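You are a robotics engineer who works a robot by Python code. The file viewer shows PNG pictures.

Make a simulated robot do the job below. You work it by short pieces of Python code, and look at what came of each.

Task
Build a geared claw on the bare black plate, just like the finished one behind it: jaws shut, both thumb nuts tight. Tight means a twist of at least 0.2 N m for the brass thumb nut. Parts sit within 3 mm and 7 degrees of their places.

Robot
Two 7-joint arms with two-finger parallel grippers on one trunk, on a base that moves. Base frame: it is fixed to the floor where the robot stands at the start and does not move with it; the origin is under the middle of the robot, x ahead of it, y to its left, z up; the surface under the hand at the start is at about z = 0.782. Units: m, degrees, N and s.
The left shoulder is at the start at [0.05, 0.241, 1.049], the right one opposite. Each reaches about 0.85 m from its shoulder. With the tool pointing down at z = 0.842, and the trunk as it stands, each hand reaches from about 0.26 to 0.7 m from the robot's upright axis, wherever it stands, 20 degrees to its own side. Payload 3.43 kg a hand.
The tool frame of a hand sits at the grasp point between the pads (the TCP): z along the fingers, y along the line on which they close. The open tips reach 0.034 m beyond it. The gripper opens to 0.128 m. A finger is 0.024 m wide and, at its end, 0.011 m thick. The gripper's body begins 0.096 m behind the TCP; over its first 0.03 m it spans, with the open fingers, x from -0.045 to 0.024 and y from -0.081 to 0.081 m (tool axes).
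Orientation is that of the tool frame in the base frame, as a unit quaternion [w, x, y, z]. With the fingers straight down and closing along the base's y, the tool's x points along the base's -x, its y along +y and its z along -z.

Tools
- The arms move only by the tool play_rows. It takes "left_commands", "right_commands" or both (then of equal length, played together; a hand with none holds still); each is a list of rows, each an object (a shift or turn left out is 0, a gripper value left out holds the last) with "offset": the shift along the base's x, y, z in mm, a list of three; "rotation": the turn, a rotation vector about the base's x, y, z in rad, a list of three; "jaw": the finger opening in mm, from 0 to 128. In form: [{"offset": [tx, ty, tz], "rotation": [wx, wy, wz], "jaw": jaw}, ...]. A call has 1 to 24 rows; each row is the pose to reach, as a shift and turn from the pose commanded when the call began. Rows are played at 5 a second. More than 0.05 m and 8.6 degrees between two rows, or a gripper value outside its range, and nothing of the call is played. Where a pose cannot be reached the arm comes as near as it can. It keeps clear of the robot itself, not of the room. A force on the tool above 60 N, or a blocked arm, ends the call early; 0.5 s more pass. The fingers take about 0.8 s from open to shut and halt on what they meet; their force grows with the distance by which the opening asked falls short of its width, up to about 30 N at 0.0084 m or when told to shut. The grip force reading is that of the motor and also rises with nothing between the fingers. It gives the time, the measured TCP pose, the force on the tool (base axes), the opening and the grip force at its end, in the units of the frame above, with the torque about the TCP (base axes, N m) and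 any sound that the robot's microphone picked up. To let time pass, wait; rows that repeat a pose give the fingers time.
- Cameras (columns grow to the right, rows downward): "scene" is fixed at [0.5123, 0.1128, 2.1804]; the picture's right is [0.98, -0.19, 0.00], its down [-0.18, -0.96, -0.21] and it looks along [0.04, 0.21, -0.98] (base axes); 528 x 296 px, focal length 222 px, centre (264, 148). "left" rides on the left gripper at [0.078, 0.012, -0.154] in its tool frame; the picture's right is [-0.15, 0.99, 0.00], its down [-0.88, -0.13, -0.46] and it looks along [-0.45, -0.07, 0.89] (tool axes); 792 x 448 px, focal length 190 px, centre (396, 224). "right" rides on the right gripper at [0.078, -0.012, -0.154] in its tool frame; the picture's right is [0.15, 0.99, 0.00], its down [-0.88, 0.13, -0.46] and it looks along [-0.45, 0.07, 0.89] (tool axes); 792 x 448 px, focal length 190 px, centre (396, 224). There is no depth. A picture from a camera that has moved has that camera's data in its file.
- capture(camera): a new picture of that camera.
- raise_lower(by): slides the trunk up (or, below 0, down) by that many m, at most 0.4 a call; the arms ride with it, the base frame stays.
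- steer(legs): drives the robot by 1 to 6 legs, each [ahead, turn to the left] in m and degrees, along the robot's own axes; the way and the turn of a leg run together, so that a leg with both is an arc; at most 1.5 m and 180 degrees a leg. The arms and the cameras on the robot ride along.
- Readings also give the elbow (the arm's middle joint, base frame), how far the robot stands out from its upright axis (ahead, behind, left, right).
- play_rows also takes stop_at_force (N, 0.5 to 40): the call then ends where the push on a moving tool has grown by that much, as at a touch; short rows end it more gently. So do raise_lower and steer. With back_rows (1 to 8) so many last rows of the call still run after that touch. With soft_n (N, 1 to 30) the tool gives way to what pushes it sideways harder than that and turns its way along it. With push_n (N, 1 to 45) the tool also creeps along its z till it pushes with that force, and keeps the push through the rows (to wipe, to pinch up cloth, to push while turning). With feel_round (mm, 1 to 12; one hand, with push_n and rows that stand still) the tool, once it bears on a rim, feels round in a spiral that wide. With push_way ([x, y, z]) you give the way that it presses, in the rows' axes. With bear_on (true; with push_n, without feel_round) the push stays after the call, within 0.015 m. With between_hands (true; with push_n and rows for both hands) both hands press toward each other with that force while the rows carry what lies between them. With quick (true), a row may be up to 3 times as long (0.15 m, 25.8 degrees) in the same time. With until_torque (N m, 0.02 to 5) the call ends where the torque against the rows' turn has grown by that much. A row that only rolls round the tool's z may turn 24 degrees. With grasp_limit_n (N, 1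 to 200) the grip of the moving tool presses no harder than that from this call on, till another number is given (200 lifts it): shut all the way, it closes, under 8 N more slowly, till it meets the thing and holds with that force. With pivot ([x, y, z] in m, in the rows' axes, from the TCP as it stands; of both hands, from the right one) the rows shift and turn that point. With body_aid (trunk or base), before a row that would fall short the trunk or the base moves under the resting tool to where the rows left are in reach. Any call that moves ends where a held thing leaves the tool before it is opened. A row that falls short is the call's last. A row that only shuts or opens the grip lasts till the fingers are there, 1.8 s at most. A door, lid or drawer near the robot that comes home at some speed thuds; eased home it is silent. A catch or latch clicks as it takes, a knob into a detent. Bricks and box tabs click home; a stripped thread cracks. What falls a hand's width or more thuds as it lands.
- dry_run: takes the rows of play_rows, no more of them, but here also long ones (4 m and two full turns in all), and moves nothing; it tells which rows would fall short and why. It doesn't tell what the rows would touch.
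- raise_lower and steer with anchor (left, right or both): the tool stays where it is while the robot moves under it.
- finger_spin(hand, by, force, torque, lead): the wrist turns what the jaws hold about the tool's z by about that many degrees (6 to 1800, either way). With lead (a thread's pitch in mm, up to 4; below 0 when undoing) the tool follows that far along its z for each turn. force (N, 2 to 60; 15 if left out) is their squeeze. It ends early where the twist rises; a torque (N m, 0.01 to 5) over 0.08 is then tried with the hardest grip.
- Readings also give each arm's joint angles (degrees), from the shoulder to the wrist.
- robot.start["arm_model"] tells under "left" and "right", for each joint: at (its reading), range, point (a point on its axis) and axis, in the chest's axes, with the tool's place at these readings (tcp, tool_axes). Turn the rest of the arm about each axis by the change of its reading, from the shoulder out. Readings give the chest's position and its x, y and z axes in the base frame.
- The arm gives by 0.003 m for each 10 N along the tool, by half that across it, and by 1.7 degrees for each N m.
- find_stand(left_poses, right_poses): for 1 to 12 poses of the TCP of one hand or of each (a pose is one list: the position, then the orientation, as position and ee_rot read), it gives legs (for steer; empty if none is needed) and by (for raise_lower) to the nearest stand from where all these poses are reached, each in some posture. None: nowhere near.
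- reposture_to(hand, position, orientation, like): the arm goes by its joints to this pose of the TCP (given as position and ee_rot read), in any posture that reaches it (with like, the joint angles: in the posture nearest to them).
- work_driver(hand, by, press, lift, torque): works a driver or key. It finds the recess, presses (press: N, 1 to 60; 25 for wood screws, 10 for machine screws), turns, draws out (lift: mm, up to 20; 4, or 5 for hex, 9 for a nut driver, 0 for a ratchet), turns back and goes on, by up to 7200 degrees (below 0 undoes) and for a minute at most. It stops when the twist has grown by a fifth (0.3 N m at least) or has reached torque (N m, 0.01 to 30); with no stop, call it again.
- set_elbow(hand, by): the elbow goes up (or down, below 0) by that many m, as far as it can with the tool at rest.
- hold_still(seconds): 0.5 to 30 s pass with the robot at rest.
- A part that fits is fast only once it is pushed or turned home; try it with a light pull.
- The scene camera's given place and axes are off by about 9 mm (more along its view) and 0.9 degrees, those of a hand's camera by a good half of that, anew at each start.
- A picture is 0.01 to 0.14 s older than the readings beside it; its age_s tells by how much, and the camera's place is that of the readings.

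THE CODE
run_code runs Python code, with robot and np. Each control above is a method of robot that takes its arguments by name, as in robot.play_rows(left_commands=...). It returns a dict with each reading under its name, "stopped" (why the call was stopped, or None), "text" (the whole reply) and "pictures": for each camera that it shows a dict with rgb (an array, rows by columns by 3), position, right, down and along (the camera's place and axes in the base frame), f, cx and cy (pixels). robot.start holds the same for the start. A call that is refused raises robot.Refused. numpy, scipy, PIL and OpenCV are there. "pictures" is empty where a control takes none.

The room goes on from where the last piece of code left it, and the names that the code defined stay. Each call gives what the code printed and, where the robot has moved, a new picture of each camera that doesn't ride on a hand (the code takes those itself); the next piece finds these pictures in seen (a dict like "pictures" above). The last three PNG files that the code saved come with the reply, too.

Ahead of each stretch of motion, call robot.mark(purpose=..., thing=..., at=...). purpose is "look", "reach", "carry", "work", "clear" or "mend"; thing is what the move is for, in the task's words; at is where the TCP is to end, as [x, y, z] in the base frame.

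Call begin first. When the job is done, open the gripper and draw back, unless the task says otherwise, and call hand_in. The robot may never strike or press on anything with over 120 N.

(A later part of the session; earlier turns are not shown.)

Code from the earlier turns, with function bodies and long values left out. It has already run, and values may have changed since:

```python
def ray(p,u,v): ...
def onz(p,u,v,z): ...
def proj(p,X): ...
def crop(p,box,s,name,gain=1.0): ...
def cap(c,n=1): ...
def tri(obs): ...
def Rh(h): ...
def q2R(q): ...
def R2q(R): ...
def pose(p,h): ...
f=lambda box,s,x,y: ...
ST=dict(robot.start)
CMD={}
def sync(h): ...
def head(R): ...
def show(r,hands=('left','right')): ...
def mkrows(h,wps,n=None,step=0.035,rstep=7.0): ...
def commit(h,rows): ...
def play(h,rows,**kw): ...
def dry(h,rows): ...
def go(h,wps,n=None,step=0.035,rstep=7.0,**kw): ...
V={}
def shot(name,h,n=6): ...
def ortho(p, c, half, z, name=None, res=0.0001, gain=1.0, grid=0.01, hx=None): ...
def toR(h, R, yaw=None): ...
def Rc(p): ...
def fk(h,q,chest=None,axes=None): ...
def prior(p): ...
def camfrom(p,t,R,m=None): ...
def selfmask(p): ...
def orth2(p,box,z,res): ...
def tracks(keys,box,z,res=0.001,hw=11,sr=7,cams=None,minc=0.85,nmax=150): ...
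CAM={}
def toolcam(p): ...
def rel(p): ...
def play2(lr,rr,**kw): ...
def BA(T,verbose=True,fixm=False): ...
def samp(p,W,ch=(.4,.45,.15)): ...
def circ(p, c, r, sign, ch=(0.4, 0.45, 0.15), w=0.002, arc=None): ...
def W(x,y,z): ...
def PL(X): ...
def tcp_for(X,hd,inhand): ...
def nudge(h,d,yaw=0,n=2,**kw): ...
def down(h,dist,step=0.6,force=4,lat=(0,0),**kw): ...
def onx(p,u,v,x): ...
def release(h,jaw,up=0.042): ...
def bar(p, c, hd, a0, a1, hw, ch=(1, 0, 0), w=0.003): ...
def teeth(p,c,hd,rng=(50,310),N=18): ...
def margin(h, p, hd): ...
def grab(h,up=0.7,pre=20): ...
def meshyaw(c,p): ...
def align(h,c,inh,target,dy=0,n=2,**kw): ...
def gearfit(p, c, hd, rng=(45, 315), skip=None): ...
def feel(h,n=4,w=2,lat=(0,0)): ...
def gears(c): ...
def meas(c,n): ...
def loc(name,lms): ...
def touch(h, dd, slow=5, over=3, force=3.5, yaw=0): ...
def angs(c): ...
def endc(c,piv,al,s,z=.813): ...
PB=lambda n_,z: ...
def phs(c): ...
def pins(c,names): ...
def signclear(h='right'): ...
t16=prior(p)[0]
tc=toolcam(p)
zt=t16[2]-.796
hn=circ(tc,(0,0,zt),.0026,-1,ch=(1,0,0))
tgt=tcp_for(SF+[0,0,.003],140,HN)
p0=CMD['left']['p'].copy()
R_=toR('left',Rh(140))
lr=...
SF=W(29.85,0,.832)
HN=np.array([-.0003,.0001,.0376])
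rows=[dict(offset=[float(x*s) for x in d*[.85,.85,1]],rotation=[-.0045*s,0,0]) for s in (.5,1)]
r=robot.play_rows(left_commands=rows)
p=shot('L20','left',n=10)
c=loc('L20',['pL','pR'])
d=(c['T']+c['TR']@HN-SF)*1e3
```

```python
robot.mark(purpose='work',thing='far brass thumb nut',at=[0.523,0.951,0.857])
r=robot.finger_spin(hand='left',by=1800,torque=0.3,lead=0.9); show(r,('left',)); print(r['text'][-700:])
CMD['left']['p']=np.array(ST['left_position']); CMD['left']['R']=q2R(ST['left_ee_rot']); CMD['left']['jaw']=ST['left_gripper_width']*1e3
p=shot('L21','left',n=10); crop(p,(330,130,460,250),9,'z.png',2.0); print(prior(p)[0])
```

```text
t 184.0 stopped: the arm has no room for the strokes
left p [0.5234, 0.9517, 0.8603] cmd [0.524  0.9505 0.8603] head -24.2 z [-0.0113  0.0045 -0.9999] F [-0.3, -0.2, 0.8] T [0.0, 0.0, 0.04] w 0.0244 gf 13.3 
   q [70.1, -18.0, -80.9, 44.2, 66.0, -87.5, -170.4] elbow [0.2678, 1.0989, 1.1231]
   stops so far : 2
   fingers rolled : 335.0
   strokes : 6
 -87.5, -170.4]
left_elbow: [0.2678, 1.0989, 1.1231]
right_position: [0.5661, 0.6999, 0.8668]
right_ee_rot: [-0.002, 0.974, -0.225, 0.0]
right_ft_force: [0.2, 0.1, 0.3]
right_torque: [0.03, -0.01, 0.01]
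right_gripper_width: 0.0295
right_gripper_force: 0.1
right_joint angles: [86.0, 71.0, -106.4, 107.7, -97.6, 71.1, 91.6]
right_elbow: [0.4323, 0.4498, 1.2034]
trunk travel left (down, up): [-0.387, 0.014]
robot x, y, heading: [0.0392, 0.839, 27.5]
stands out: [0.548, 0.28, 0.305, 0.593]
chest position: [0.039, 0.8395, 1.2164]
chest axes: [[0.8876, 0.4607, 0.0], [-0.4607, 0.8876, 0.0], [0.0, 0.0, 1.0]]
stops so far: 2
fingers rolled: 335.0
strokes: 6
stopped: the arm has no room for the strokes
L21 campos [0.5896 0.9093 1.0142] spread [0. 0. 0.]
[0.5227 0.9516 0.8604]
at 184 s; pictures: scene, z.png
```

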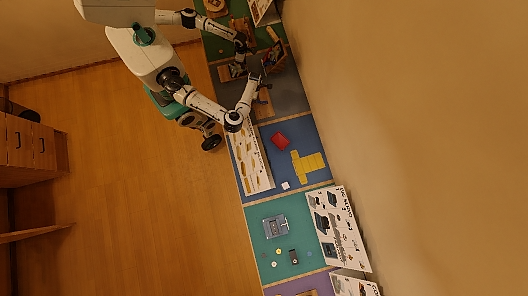

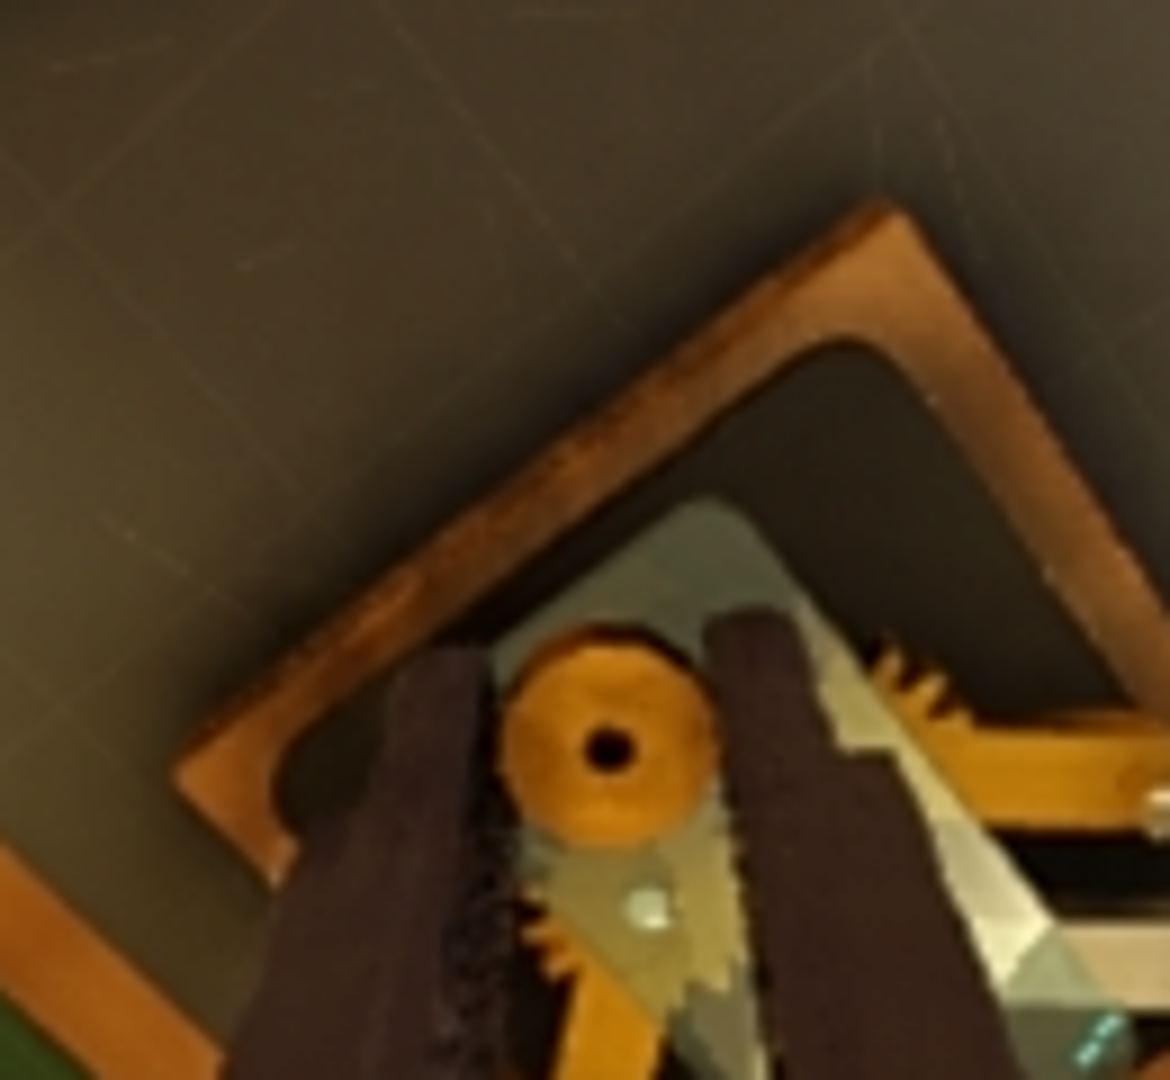

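```python
def roll(deg,lead=0.0,step=22,jaw0=None,off=(0,0,0)):
    # deg>0: clockwise seen from above (tightening)
    n=int(np.ceil(abs(deg)/step)); rows=[]
    for i in range(1,n+1):
        a=deg*i/n; rows.append(dict(offset=[float(off[0]*i/n),float(off[1]*i/n),float(off[2]*i/n-lead*a/360)],rotation=[0,0,float(-np.radians(a))]))
    return rows
for d_ in (-170,-240,-300):
    try: dry('left',roll(d_))
    except robot.Refused as e: print('refused',e)
c=loc('L21',['pL']); print(circ(c,np.r_[SF[:2],.8365],.0027,-1,ch=(1,0,0)),SF)
print(circ(toolcam(V['L21']),(0,0,zt),.0026,-1,ch=(1,0,0)),circ(toolcam(V['L20']),(0,0,zt),.0026,-1,ch=(1,0,0)))
```

```text
dry: every row is in reach
dry: every row is in reach
dry: every row is in reach
L21 [('pL', array([-0.06,  0.05]))] 
  dt [ 0.92 -0.81 -0.28] T [0.5236 0.9508 0.8601] T-cmd [ 0.23 -0.91 -0.16] head -24.30 [-0.0104  0.0041]
(array([0.5228, 0.9511, 0.8365]), np.float64(2.81), 0.07) [0.5228 0.951  0.832 ]
(array([-0.0003,  0.0001,  0.0231]), np.float64(2.79), 0.07) (array([-0.0003,  0.0001,  0.0231]), np.float64(2.83), 0.08)
at 184 s; pictures: scene
```

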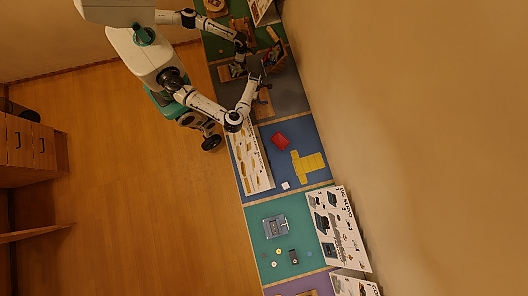

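```python
def tryplay(h,rows,**kw):
    try: return play(h,rows,**kw)
    except robot.Refused as e: print('refused',e)
r=tryplay('left',[dict(jaw=35)]+roll(-290))
p=shot('L22','left',n=6); crop(p,(330,130,460,250),9,'z.png',2.0); t,R=prior(p); print(t,R[:,2],(t+R@[0,0,.03]-SF)*1e3)
print(circ(toolcam(p),(0,0,zt),.0026,-1,ch=(1,0,0)))
```

```text
t 186.1 stopped: stopped in row 7 (left hand): the arm was blocked (arm near the robot's body); the commanded pose is now the measured one
left p [0.523, 0.951, 0.8608] cmd [0.5234 0.9517 0.8603] head 54.5 z [-0.0079 -0.0108 -0.9999] F [0.7, 0.0, -0.4] T [-0.03, 0.0, -0.04] w 0.0342 gf 0.0 
   q [68.1, -17.8, -76.2, 44.7, 61.6, -88.9, -92.6] elbow [0.2674, 1.1028, 1.1122]
   left joints allow a turn about the tool's z of : [80.0, 0.0]
   stops so far : 3
   stopped in row 7 (left hand) : the arm was blocked (arm near the robot's body); the commanded pose is now the measured one
t: 186.1
left_position: [0.523, 0.951, 0.8608]
left_ee_rot: [0.003, 0.889, 0.458, -0.006]
left_ft_force: [0.7, 0.0, -0.4]
left_torque: [-0.03, 0.0, -0.04]
left_gripper_width: 0.0342
left_gripper_force: 0.0
left_joint angles: [68.1, -17.8, -76.2, 44.7, 61.6, -88.9, -92.6]
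left_elbow: [0.2674, 1.1028, 1.1122]
right_position: [0.5661, 0.6999, 0.8668]
right_ee_rot: [-0.002, 0.974, -0.225, 0.0]
right_ft_force: [1.2, 0.5, 0.1]
right_torque: [-0.03, 0.03, 0.0]
right_gripper_width: 0.0295
right_gripper_force: 0.1
right_joint angles: [86.1, 71.0, -106.4, 107.8, -97.6, 71.1, 91.6]
right_elbow: [0.4323, 0.4498, 1.2034]
left joints allow a turn about the tool's z of: [80.0, 0.0]
trunk travel left (down, up): [-0.387, 0.014]
robot x, y, heading: [0.0392, 0.839, 27.5]
stands out: [0.579, 0.28, 0.305, 0.593]
chest position: [0.0385, 0.8403, 1.215]
chest axes: [[0.8876, 0.4607, 0.0], [-0.4607, 0.8876, 0.0], [0.0, 0.0, 1.0]]
stops so far: 3
stopped in row 7 (left hand): the arm was blocked (arm near the robot's body); the commanded pose is now the measured one
L22 campos [0.579  1.0098 1.0143] spread [0. 0. 0.]
[0.5234 0.9514 0.8606] [-0.0059 -0.0095 -0.9999] [ 0.4289  0.1462 -1.3481]
(array([-0.0004, -0.0007,  0.0231]), np.float64(2.66), 0.08)
at 186 s; pictures: scene, z.png
```

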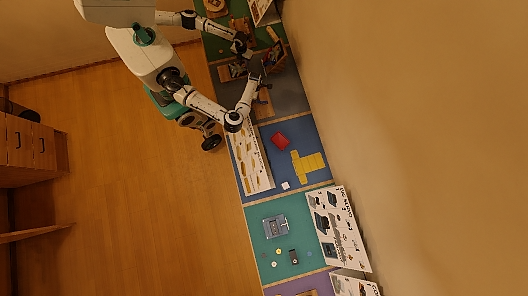

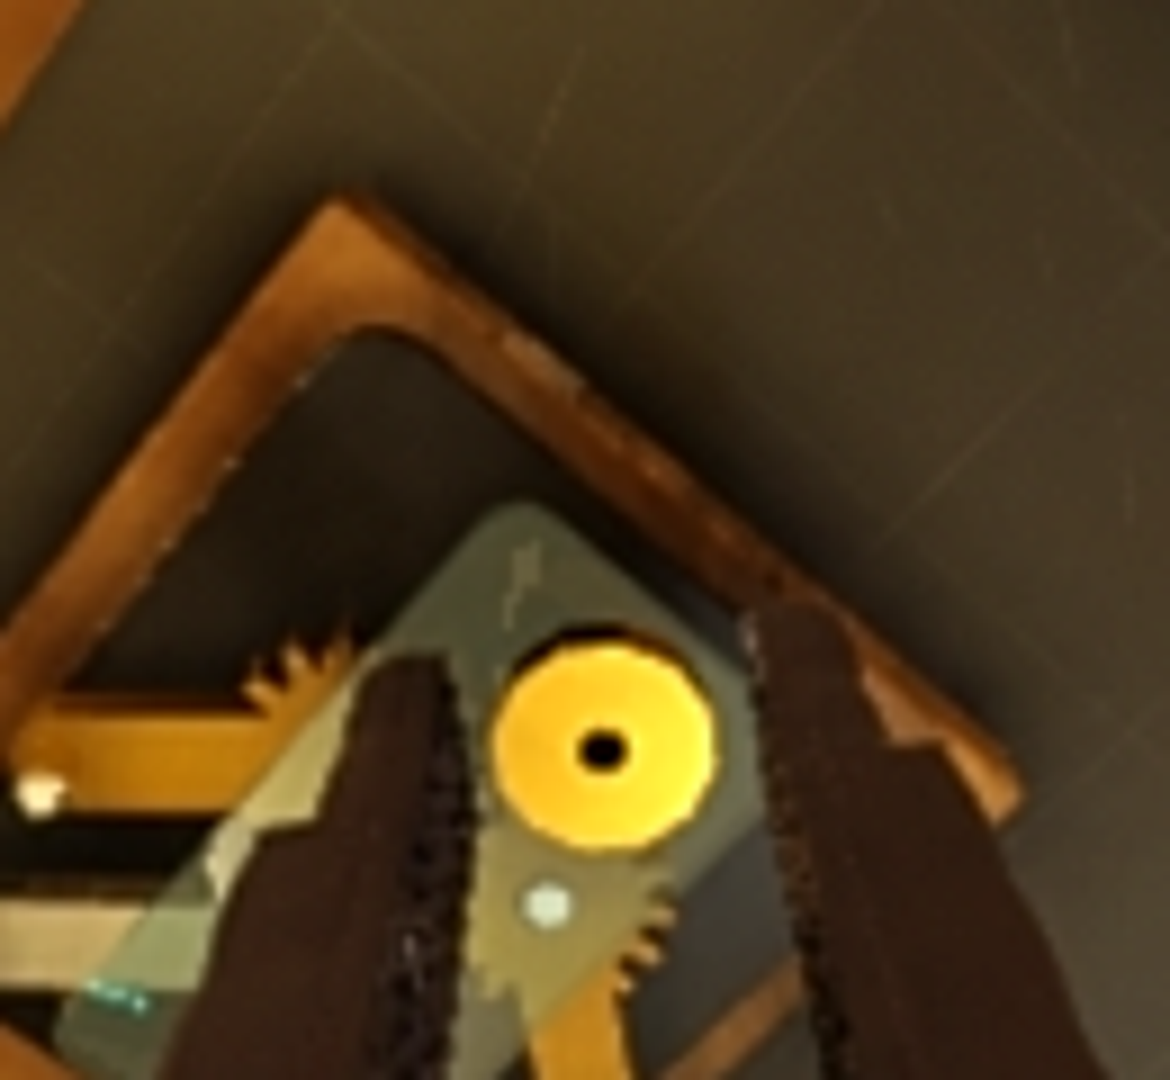

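```python
sync('left'); CMD['left']['jaw']=35
robot.mark(purpose='mend',thing='room for the left arm to turn the thumb nut',at=[0.523,0.951,0.86])
nudge('left',[0,0,18],n=3)
r=robot.steer(legs=[[0,-15]],anchor='both'); show(r); print(r['robot x, y, heading'],r['chest position']); sync('left'); sync('right'); print(signclear())
p=shot('L23','left',n=6); crop(p,(330,130,460,250),9,'z.png',2.0); c=camfrom(p,*prior(p)); print(c['T'])
print(circ(c,np.r_[SF[:2],.8365],.0027,-1,ch=(1,0,0)),circ(c,np.r_[SF[:2],.8365],.0132,1,ch=(1,0,-1)),SF)
```

```text
t 187.1 stopped: None
left p [0.5225, 0.9504, 0.8799] cmd [0.523  0.951  0.8788] head 54.6 z [-0.0061 -0.0099 -0.9999] F [0.1, 0.7, 0.2] T [0.0, -0.01, -0.03] w 0.0342 gf 0.0 
   q [69.4, -17.1, -75.2, 47.3, 62.2, -91.2, -91.4] elbow [0.2636, 1.1041, 1.1179]
   left joints allow a turn about the tool's z of : [80.0, -10.0]
   stops so far : 3
t 190.2 stopped: None
left p [0.5228, 0.9501, 0.8796] cmd [0.523  0.951  0.8788] head 54.3 z [-0.0053 -0.0072 -1.    ] F [-0.4, -0.5, -0.1] T [-0.03, -0.04, 0.01] w 0.0342 gf 0.1 
   q [65.7, 6.3, -72.2, 72.1, 62.9, -95.5, -77.6] elbow [0.3096, 1.1665, 1.0969]
right p [0.5659, 0.699, 0.8662] cmd [0.5668 0.7009 0.868 ] head -26.0 z [-0.0034  0.0028 -1.    ] F [-0.3, -0.2, 0.2] T [0.01, -0.01, -0.03] w 0.0295 gf 0.0 
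   q [84.3, 46.0, -102.6, 92.7, -94.7, 73.6, 86.1] elbow [0.4053, 0.4591, 1.1916]
   stops so far : 3
[0.0365, 0.837, 12.5] [0.0387, 0.84, 1.2164]
0.10722884418027205
L23 campos [0.5784 1.0068 1.0325] spread [0. 0. 0.]
[0.5229 0.9497 0.879 ]
(array([0.5227, 0.9503, 0.8365]), np.float64(2.88), 0.1) (array([0.5228, 0.9503, 0.8365]), np.float64(13.13), 0.1) [0.5228 0.951  0.832 ]
at 190 s; pictures: scene, z.png
```

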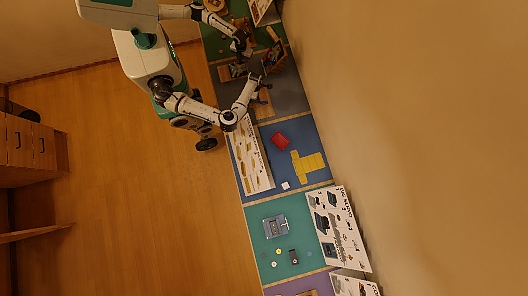

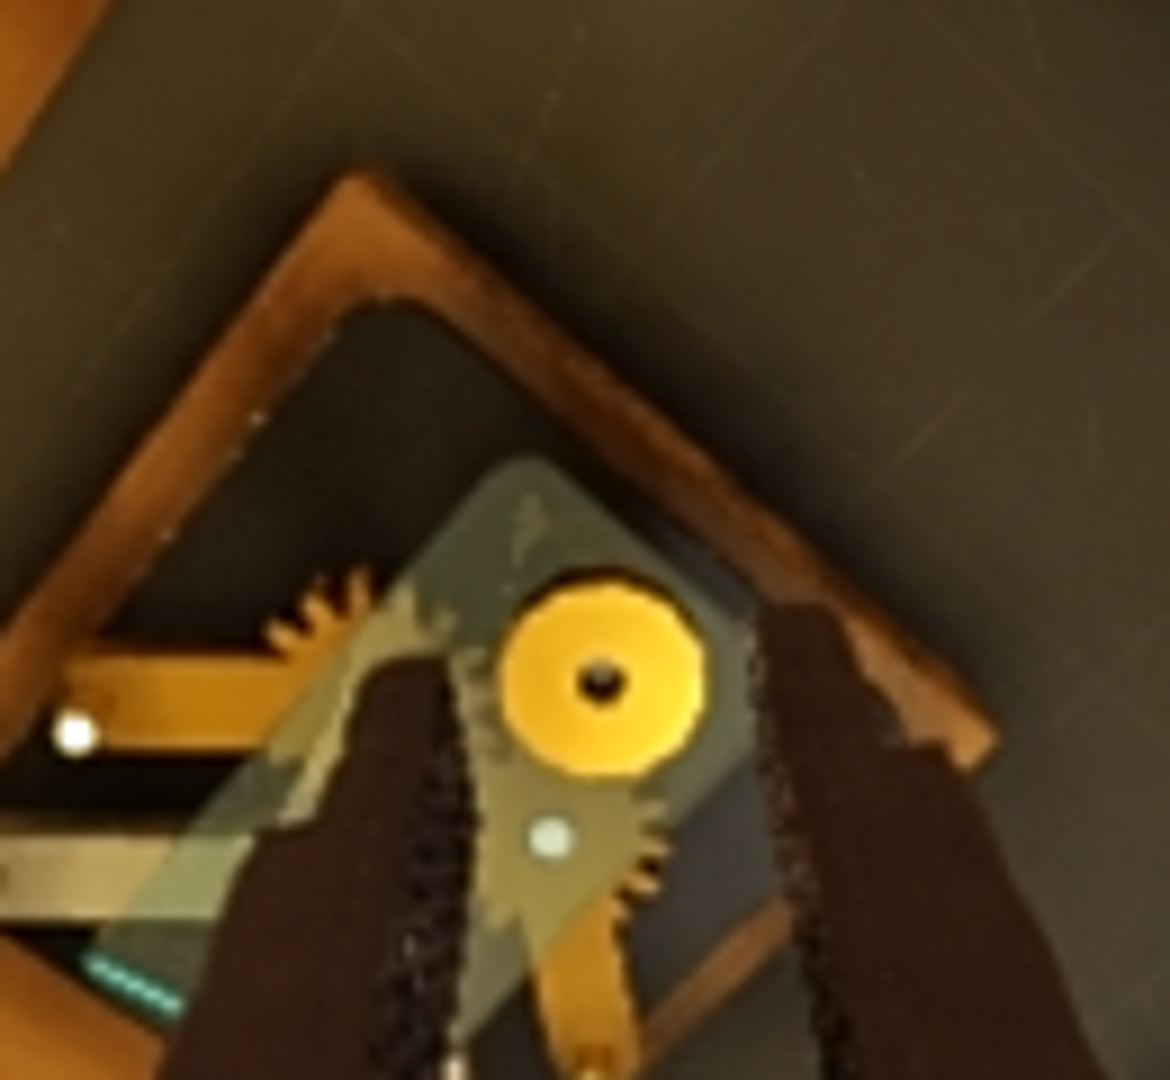

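```python
r=robot.set_elbow(hand='left',by=0.07); show(r,('left',)); sync('left')
robot.mark(purpose='work',thing='far brass thumb nut',at=[0.523,0.951,0.857])
lr=mkrows('left',[(np.array([.5229,.9505,.8603]),toR('left',Rh(head(CMD['left']['R'])+20)),None)],n=4)
play('left',lr)
r=tryplay('left',roll(-190))
p=shot('L24','left',n=6); crop(p,(330,130,460,250),9,'z.png',2.0); t,R=prior(p); print(t,R[:,2],(t+R@[0,0,.03]-SF)*1e3)
print(circ(toolcam(p),(0,0,t[2]-.8368),.0026,-1,ch=(1,0,0)))
```

```text
t 191.2 stopped: None
left p [0.5235, 0.9501, 0.8794] cmd [0.5228 0.9501 0.8796] head 54.3 z [-0.0017 -0.0054 -1.    ] F [0.5, 0.1, 0.0] T [-0.02, -0.01, 0.01] w 0.0342 gf 0.1 
   q [79.2, 8.0, -93.1, 72.1, 81.5, -82.2, -73.2] elbow [0.3294, 1.176, 1.1578]
   stops so far : 3
t 192.5 stopped: None
left p [0.5214, 0.9512, 0.8615] cmd [0.5229 0.9505 0.8603] head 74.5 z [-0.0032 -0.0024 -1.    ] F [0.6, -0.1, -0.3] T [0.03, 0.0, 0.02] w 0.0342 gf 0.0 
   q [77.9, 7.7, -94.4, 71.1, 80.5, -80.5, -53.3] elbow [0.3265, 1.175, 1.1467]
   left joints allow a turn about the tool's z of : [110.0, -230.0]
   stops so far : 3
t 194.7 stopped: None
left p [0.5225, 0.9512, 0.8601] cmd [0.5229 0.9505 0.8603] head -95.5 z [ 0.0001  0.0028 -1.    ] F [0.6, 0.0, 0.1] T [0.01, -0.01, 0.0] w 0.0342 gf 0.1 
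   q [71.0, 7.4, -83.8, 71.2, 70.8, -87.5, 135.2] elbow [0.3188, 1.1728, 1.1164]
   left joints allow a turn about the tool's z of : [310.0, -40.0]
   stops so far : 3
L24 campos [0.5029 0.8749 1.0143] spread [0. 0. 0.]
[0.5226 0.9517 0.8602] [ 0.0005  0.0043 -1.    ] [-0.2403  0.8236 -1.7783]
(array([-0.0013, -0.0007,  0.0234]), np.float64(2.85), 0.21)
at 195 s; pictures: scene, z.png
```

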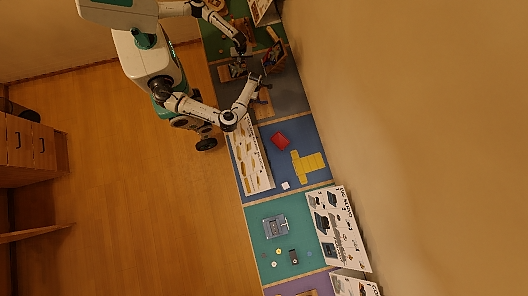

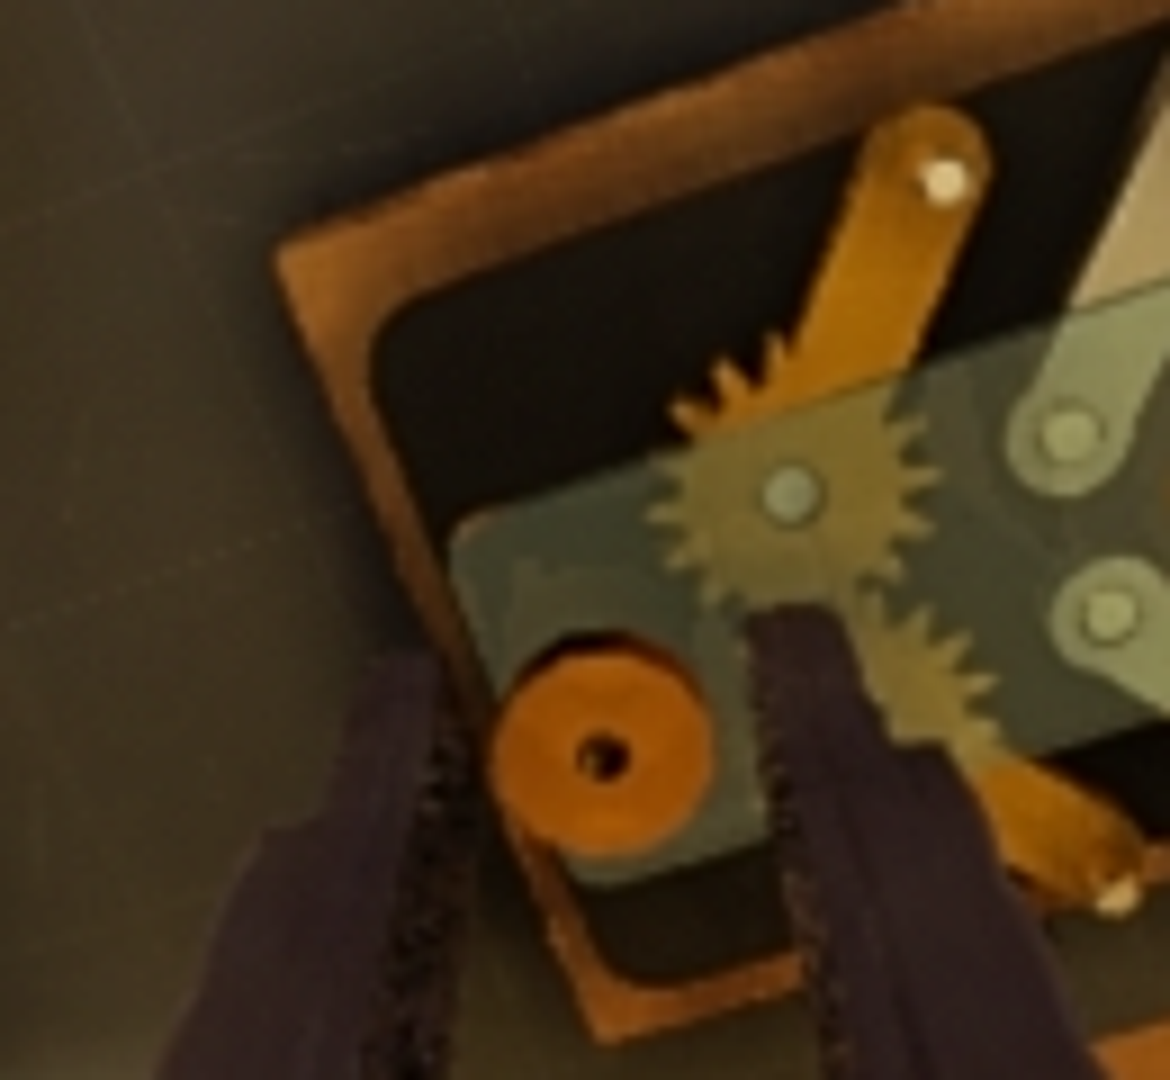

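```python
nudge('left',[0.6,0.8,0],n=1)
def spin(h,**kw):
    r=robot.finger_spin(hand=h,**kw); show(r,(h,)); sync(h); CMD[h]['jaw']=ST[h+'_gripper_width']*1e3; return r
r=spin('left',by=1800,torque=0.3,lead=0.9)
p=shot('L25','left',n=10); crop(p,(330,130,460,250),9,'z.png',2.0); t,R=prior(p); print(t)
print(circ(toolcam(p),(0,0,.0234),.0026,-1,ch=(1,0,0)))
```

```text
t 195.3 stopped: None
left p [0.5219, 0.9523, 0.86] cmd [0.5235 0.9513 0.8603] head -95.8 z [-0.0012  0.0043 -1.    ] F [0.3, 0.3, -0.8] T [0.01, -0.04, 0.01] w 0.0342 gf 0.1 
   q [70.9, 7.5, -83.8, 71.0, 70.8, -87.4, 134.7] elbow [0.3188, 1.1728, 1.1164]
   left joints allow a turn about the tool's z of : [310.0, -40.0]
   stops so far : 3
t 242.3 stopped: the twist at the wrist rose to the torque asked for
left p [0.523, 0.9509, 0.8579] cmd [0.5235 0.9513 0.8603] head 36.1 z [ 0.0146  0.0069 -0.9999] F [0.0, 0.0, -0.5] T [0.01, 0.01, 0.03] w 0.0383 gf 0.1 
   q [61.6, 5.6, -69.7, 71.8, 56.9, -95.4, -97.0] elbow [0.3035, 1.1561, 1.0714]
   left_mean force : [-0.11, 0.15, -0.42]
   right_mean force : [0.02, 0.2, -0.46]
   stops so far : 3
   fingers rolled : 1125.0
   strokes : 8
L25 campos [0.5896 0.9872 1.0122] spread [0. 0. 0.]
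[0.5232 0.9516 0.8574]
(array([-0.0007,  0.0002,  0.0234]), np.float64(3.21), 0.08)
at 242 s; pictures: scene, z.png
```

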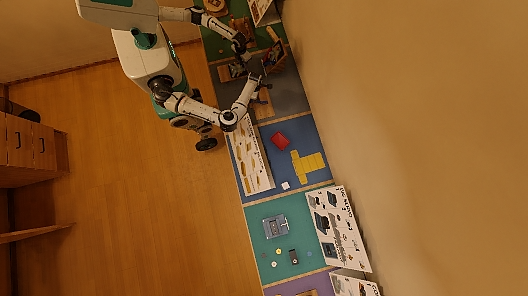

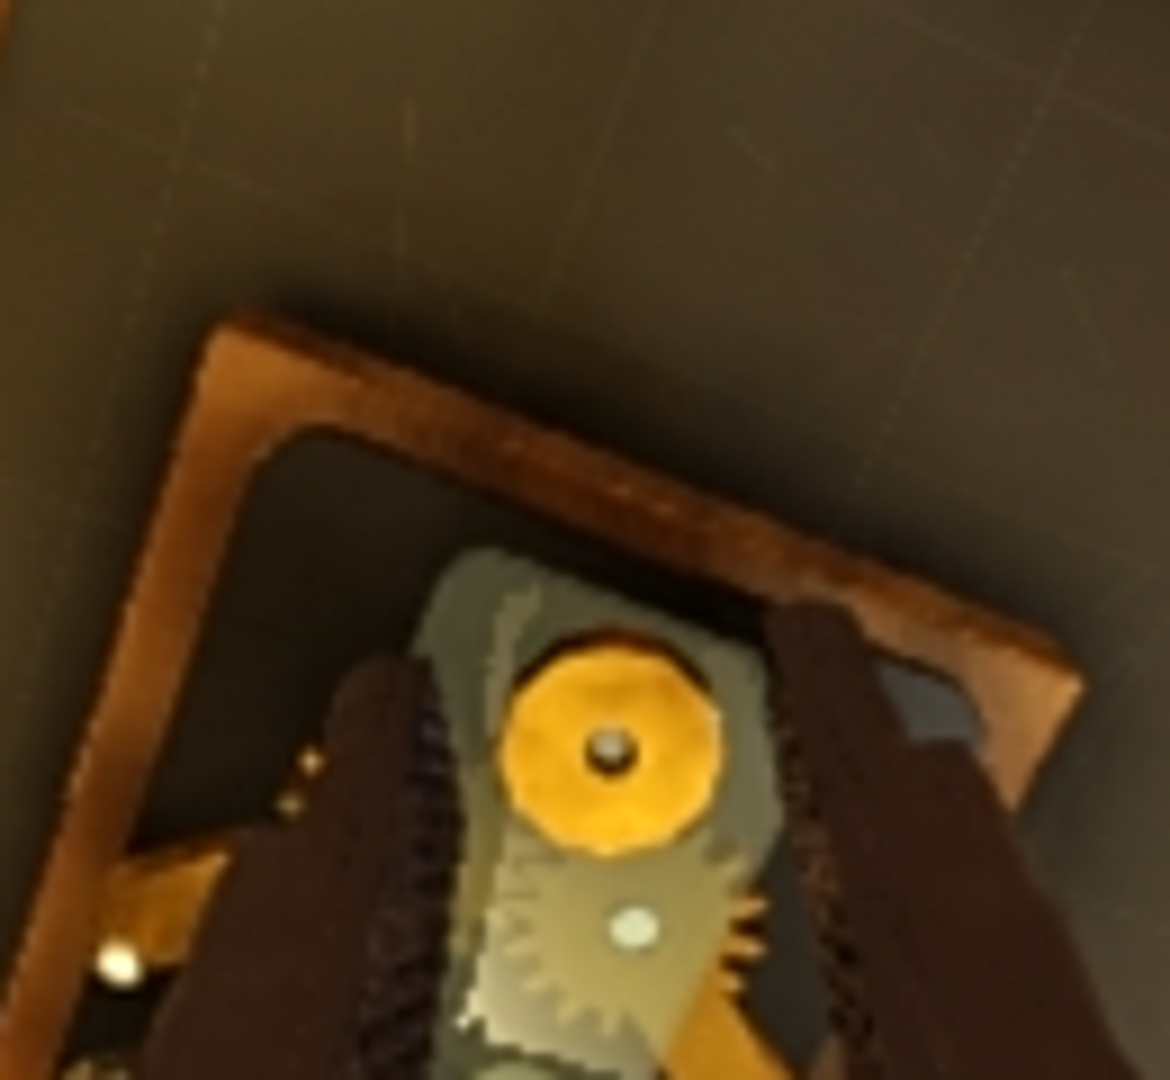

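```python
robot.mark(purpose='reach',thing='second brass thumb nut',at=[0.3823,1.1095,0.819])
p0=CMD['left']['p'].copy(); N1=np.array([.3823,1.1095,.796])
lr=mkrows('left',[(p0+[0,0,0.026],0,None),([0.45,1.04,0.888],22,42),([N1[0],N1[1],0.852],toR('left',Rh(95)),44)],n=12)
if dry('left',lr).startswith('every'):
    play('left',lr)
    p=shot('L26','left'); c=camfrom(p,*prior(p)); m=circ(c,N1,.0027,-1,ch=(1,0,0)); print(m,circ(c,N1,.0132,1,ch=(1,0,0)))
    dd=np.r_[m[0][:2],.8195]-c['T']-np.r_[c['TR'][:2,2]*.023,0]; print(dd); assert np.linalg.norm(dd[:2])<.005
    go('left',[(CMD['left']['p']+dd,0,None)],n=5)
    p=shot('L27','left'); crop(p,(340,150,450,250),10,'z.png',1.6)
    t15=prior(p)[0]; tc=toolcam(p); m=circ(tc,(0,0,t15[2]-.796),.0026,-1,ch=(1,0,0)); print(t15,m)
```

```text
dry: every row is in reach
t 245.0 stopped: None
left p [0.3801, 1.1091, 0.8511] cmd [0.3823 1.1095 0.852 ] head 95.2 z [ 0.0071 -0.0011 -1.    ] F [-0.5, 0.2, 0.6] T [-0.03, 0.05, -0.03] w 0.0422 gf 0.0 
   q [43.8, 42.1, -58.8, 113.3, 58.5, -98.9, -38.2] elbow [0.1639, 1.3146, 1.0502]
   left joints allow a turn about the tool's z of : [140.0, -220.0]
   stops so far : 3
L26 campos [0.3854 1.1873 1.0045] spread [0. 0. 0.]
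(array([0.3822, 1.1091, 0.796 ]), np.float64(2.82), 0.07) (array([0.3823, 1.1091, 0.796 ]), np.float64(13.16), 0.13)
[ 0.0009  0.0001 -0.0314]
t 246.3 stopped: None
left p [0.3825, 1.1102, 0.8196] cmd [0.3832 1.1096 0.8206] head 94.9 z [ 0.0016 -0.0042 -1.    ] F [0.3, -0.3, 0.1] T [0.02, -0.02, -0.05] w 0.0422 gf 0.0 
   q [41.4, 41.6, -60.7, 110.1, 55.4, -94.9, -40.0] elbow [0.1574, 1.3103, 1.0409]
   left joints allow a turn about the tool's z of : [140.0, -230.0]
   stops so far : 3
L27 campos [0.387  1.1881 0.9741] spread [0. 0. 0.]
[0.3824 1.1099 0.8198] (array([-0.0006, -0.0006,  0.0238]), np.float64(2.81), 0.08)
at 246 s; pictures: scene, z.png
```

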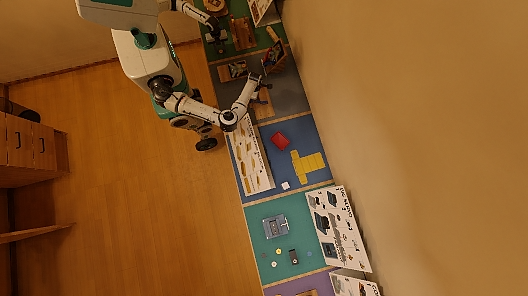

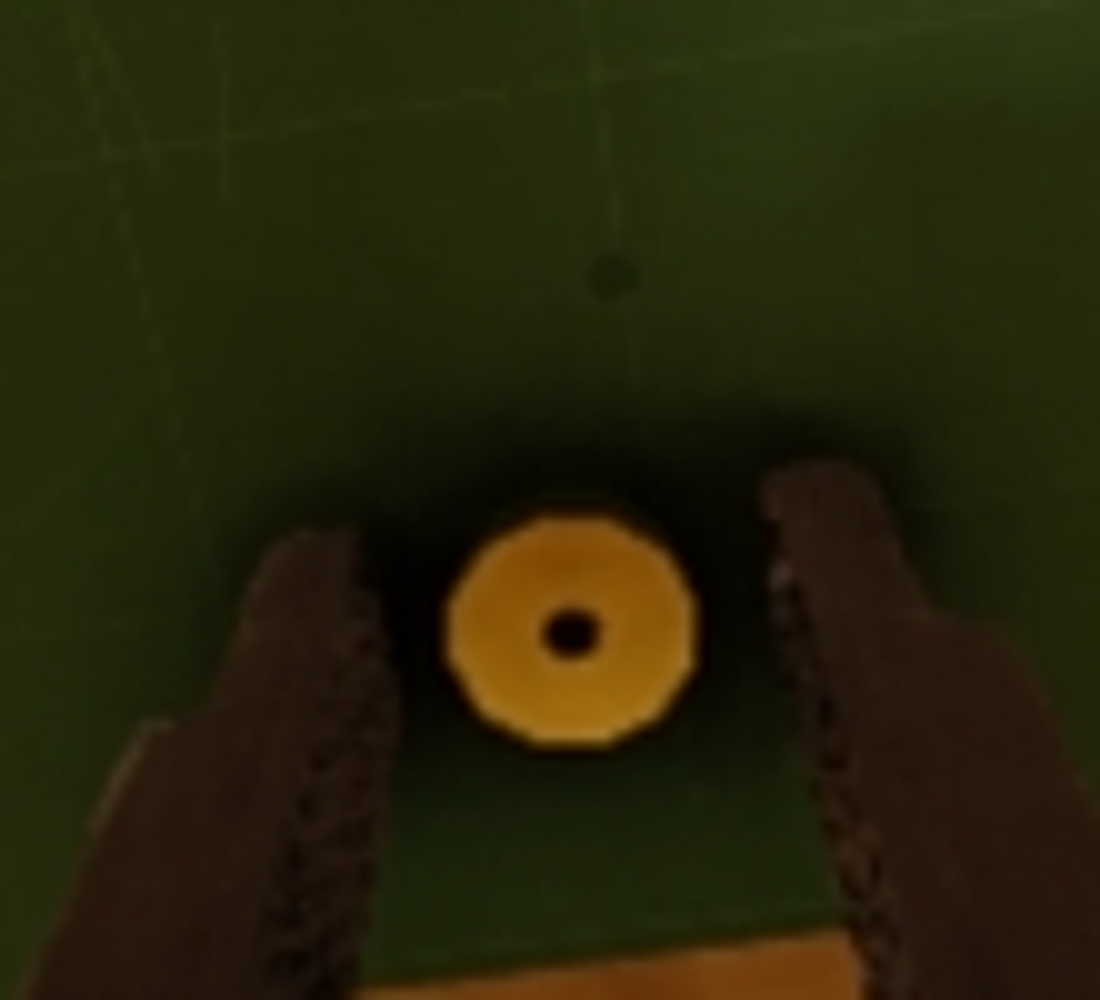

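```python
grab('left',0.0,32)
p=shot('L28','left'); t16=prior(p)[0]; tc=toolcam(p); zt=t16[2]-.796; hn=circ(tc,(0,0,zt),.0026,-1,ch=(1,0,0)); print(t16,hn)
HN=np.r_[hn[0][:2],t16[2]-.7815]
SN=W(-50.15,0,.832); tgt=tcp_for(SN+[0,0,.008],95,HN); print(tgt)
robot.mark(purpose='carry',thing='second brass thumb nut',at=[float(tgt[0]),float(tgt[1]),0.861])
p0=CMD['left']['p'].copy()
go('left',[(p0+[0.004,-0.01,0.048],0,None),(tgt+[-0.008,0.022,0.012],0,None),(tgt,0,None)],n=11)
r=robot.set_elbow(hand='left',by=0.12); show(r,('left',)); CMD['left']['p']=np.array(ST['left_position'])
p=shot('L29','left',n=10); crop(p,(330,130,480,250),8,'z.png',2.0)
print(circ(toolcam(p),(0,0,zt),.0026,-1,ch=(1,0,0)))
c=loc('L29',['pL','pR']); print((c['T']+c['TR']@HN-SN)*1e3); pins(c,['B','LL'])
```

```text
t 247.5 stopped: None
left p [0.3825, 1.1104, 0.8193] cmd [0.3832 1.1096 0.8206] head 94.9 z [ 0.0029 -0.0027 -1.    ] F [-0.2, -0.3, 0.4] T [0.02, 0.03, -0.02] w 0.0243 gf 30.1 
   q [41.4, 41.6, -60.7, 110.1, 55.4, -94.9, -40.0] elbow [0.1584, 1.3134, 1.0407]
   left_mean force : [-0.06, -0.01, -0.06]
   right_mean force : [-0.01, -0.15, 0.07]
   left joints allow a turn about the tool's z of : [140.0, -230.0]
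   stops so far : 3
L28 campos [0.3869 1.1883 0.9738] spread [0. 0. 0.]
[0.3824 1.1101 0.8196] (array([-0.0009,  0.0001,  0.0236]), np.float64(2.86), 0.04)
[0.4431 0.9442 0.8781]
t 250.2 stopped: None
left p [0.441, 0.9444, 0.8778] cmd [0.4431 0.9442 0.8781] head 94.9 z [ 0.0029 -0.0027 -1.    ] F [0.9, 0.3, -0.8] T [-0.03, 0.0, 0.0] w 0.0243 gf 29.5 
   q [60.9, 14.0, -74.1, 95.1, 62.1, -99.5, -22.9] elbow [0.2884, 1.197, 1.0711]
   left joints allow a turn about the tool's z of : [150.0, -200.0]
   stops so far : 3
t 251.4 stopped: None
left p [0.4429, 0.9456, 0.8771] cmd [0.4431 0.9442 0.8781] head 94.9 z [ 0.0029 -0.0027 -1.    ] F [0.1, -0.6, -0.2] T [-0.03, -0.03, -0.01] w 0.0243 gf 29.8 
   q [86.2, 14.3, -104.1, 94.8, 84.7, -75.3, -15.8] elbow [0.3211, 1.2092, 1.1893]
   stops so far : 3
L29 campos [0.447  1.0235 1.0316] spread [0. 0. 0.]
(array([-0.0009,  0.0001,  0.0236]), np.float64(2.72), 0.05)
L29 [('pL', array([ 0.02, -0.05])), ('pR', array([-0.01,  0.06]))] 
  dt [-0.31 -0.15  0.12] T [0.4425 0.9451 0.8774] T-cmd [-0.44 -0.45  0.29] head 94.98 [ 0.0039 -0.0006]
[-0.4494  0.9686  7.3304]
B pin [-26.03  46.4 ] (np.float64(3.09), 0.18) end [-25.77  46.7 ] (np.float64(6.82), 0.2)
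LL pin [-59.74  42.86] (np.float64(3.39), 0.56) end [-59.14  42.71] (np.float64(7.28), 0.14)
at 251 s; pictures: scene, z.png
```

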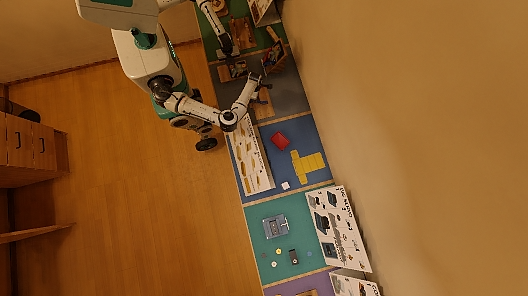

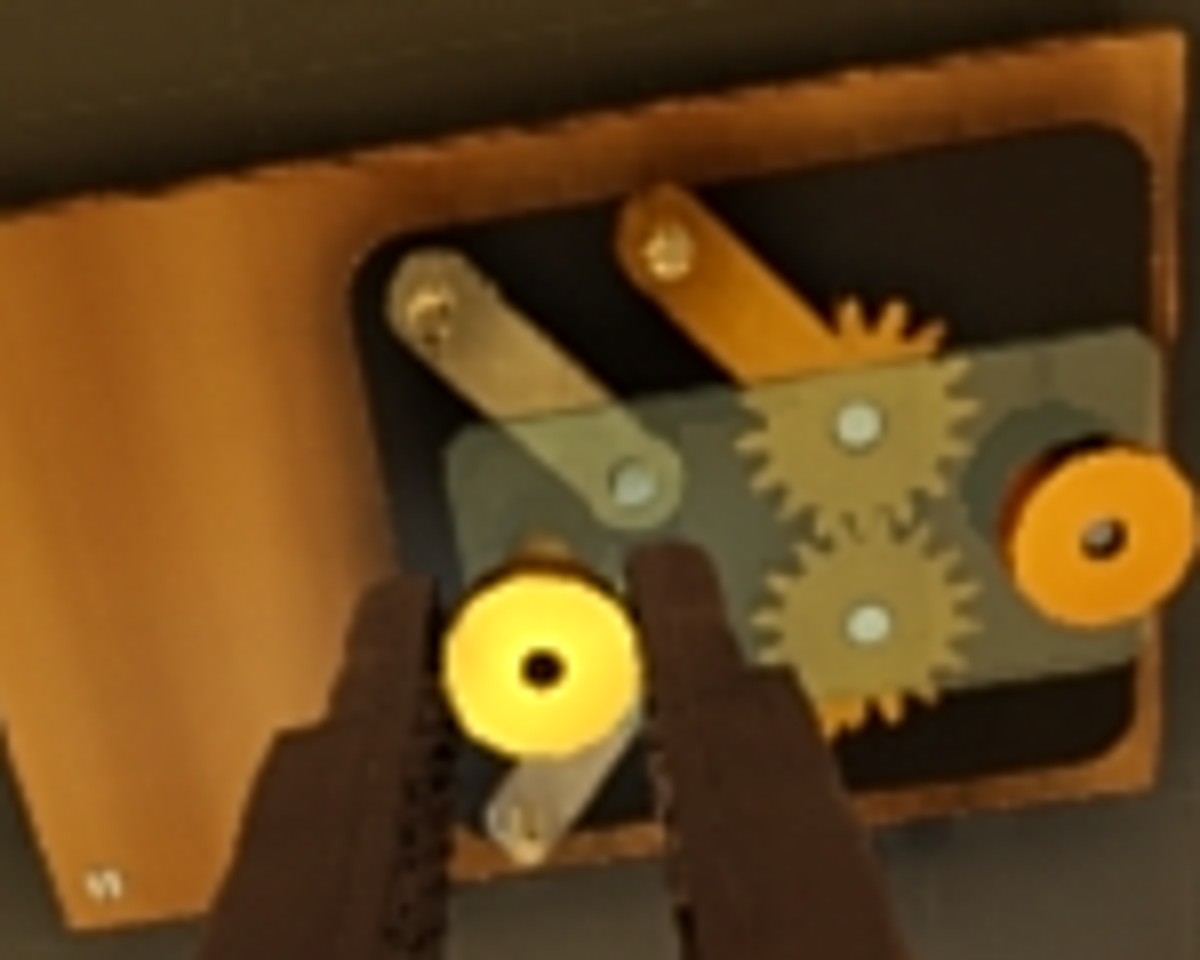

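```python
align('left',c,HN,SN+[0,0,.0018])
p=shot('L30','left',n=10); c=loc('L30',['pL','pR']); d=(c['T']+c['TR']@HN-SN)*1e3; print(d)
if np.linalg.norm(d[:2])<1.3:
    down('left',15,step=0.75,lat=-d[:2]*.9,force=4)
    p=shot('L31','left',n=10); c=loc('L31',['pL','pR']); d=(c['T']+c['TR']@HN-SN)*1e3; print(d)
crop(p,(330,130,480,250),8,'z.png',2.0)
```

```text
t 252.1 stopped: None
left p [0.4433, 0.9438, 0.8727] cmd [0.4433 0.9446 0.8716] head 94.9 z [ 0.0029 -0.0027 -1.    ] F [-1.0, -0.4, -0.5] T [0.0, -0.02, 0.0] w 0.0243 gf 29.6 
   q [85.5, 14.1, -104.2, 94.4, 84.1, -75.0, -15.9] elbow [0.3167, 1.2056, 1.1853]
   left joints allow a turn about the tool's z of : [150.0, -190.0]
   stops so far : 3
L30 campos [0.4467 1.023  1.0255] spread [0. 0. 0.]
L30 [('pL', array([0.1 , 0.02])), ('pR', array([-0.09, -0.02]))] 
  dt [-0.37  0.08 -0.09] T [0.4424 0.9441 0.8721] T-cmd [-0.93 -0.49  0.48] head 94.87 [ 0.0039 -0.0026]
[-0.4976 -0.1062  1.9944]
t 255.9 stopped: stopped in row 16 (left hand): the force on the tool changed by as much as was asked; the commanded pose now lies on the row's line, as far along as the tool got
left p [0.4434, 0.9434, 0.8616] cmd [0.4438 0.9447 0.8616] head 94.9 z [ 0.0029 -0.0027 -1.    ] F [-0.2, -0.2, 0.2] T [0.06, 0.01, -0.03] w 0.0242 gf 29.9 
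   q [84.3, 13.7, -104.7, 93.4, 83.1, -74.2, -16.1] elbow [0.3195, 1.2047, 1.1796]
   left joints allow a turn about the tool's z of : [150.0, -190.0]
   stops so far : 3
   stopped in row 16 (left hand) : the force on the tool changed by as much as was asked; the commanded pose now lies on the row's line, as far along as the tool got
L31 campos [0.4471 1.0222 1.0167] spread [0. 0. 0.]
L31 [('pL', array([-0.04, -0.03])), ('pR', array([0.08, 0.03]))] 
  dt [-0.33  0.33 -0.03] T [0.4428 0.9439 0.8619] T-cmd [-0.99 -0.86  0.32] head 94.91 [ 0.0029 -0.0009]
[-0.1419 -0.3151 -8.1402]
at 256 s; pictures: scene, z.png
```

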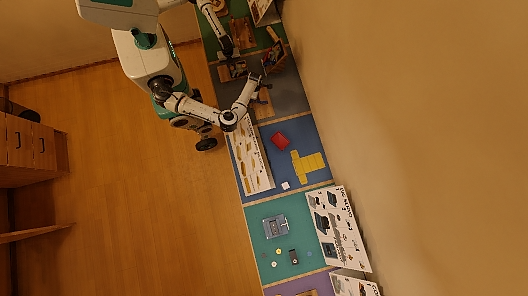

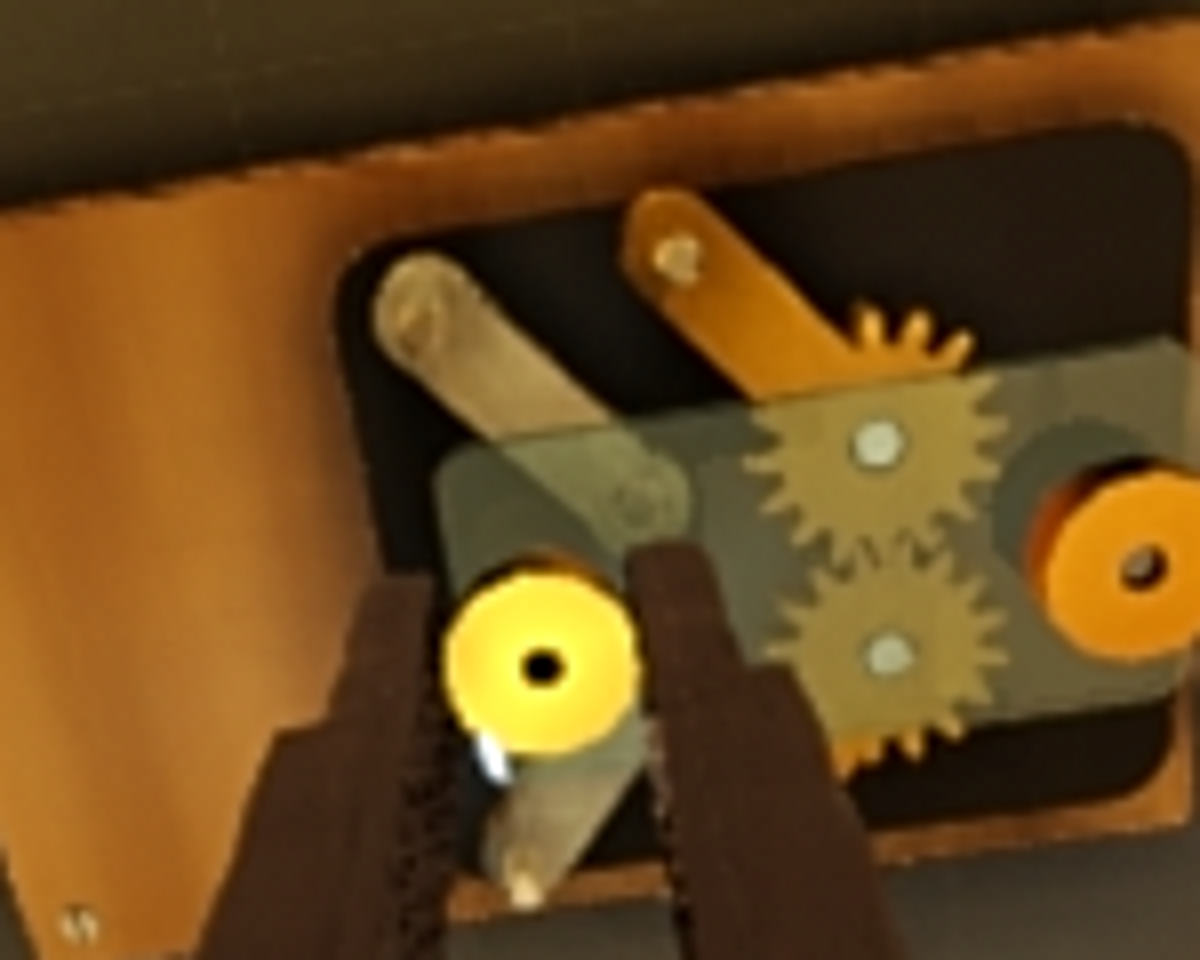

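```python
robot.mark(purpose='work',thing='near brass thumb nut',at=[0.443,0.943,0.858])
r=spin('left',by=1800,torque=0.3,lead=0.85)
p=shot('L32','left',n=10); crop(p,(320,120,480,260),8,'z.png',2.0); t,R=prior(p); print(t,t[2]-HN[2])
print(circ(toolcam(p),(0,0,.0236),.0026,-1,ch=(1,0,0)))
```

```text
t 325.4 stopped: the twist at the wrist rose to the torque asked for
left p [0.444, 0.944, 0.857] cmd [0.4438 0.9447 0.8616] head 87.3 z [-0.0003 -0.0113 -0.9999] F [0.0, -1.1, -0.5] T [0.01, 0.03, -0.02] w 0.0382 gf 0.0 
   q [55.3, 12.7, -70.2, 93.0, 56.6, -100.5, -34.1] elbow [0.2746, 1.1914, 1.0451]
   left_mean force : [0.43, 0.02, 0.18]
   right_mean force : [0.11, -0.14, 0.35]
   stops so far : 3
   fingers rolled : 1502.0
   strokes : 12
L32 campos [0.4595 1.0217 1.0104] spread [0. 0. 0.]
[0.4439 0.9438 0.857 ] 0.8189167596334337
(array([-0.0003,  0.0002,  0.0236]), np.float64(3.31), 0.11)
at 325 s; pictures: scene, z.png
```

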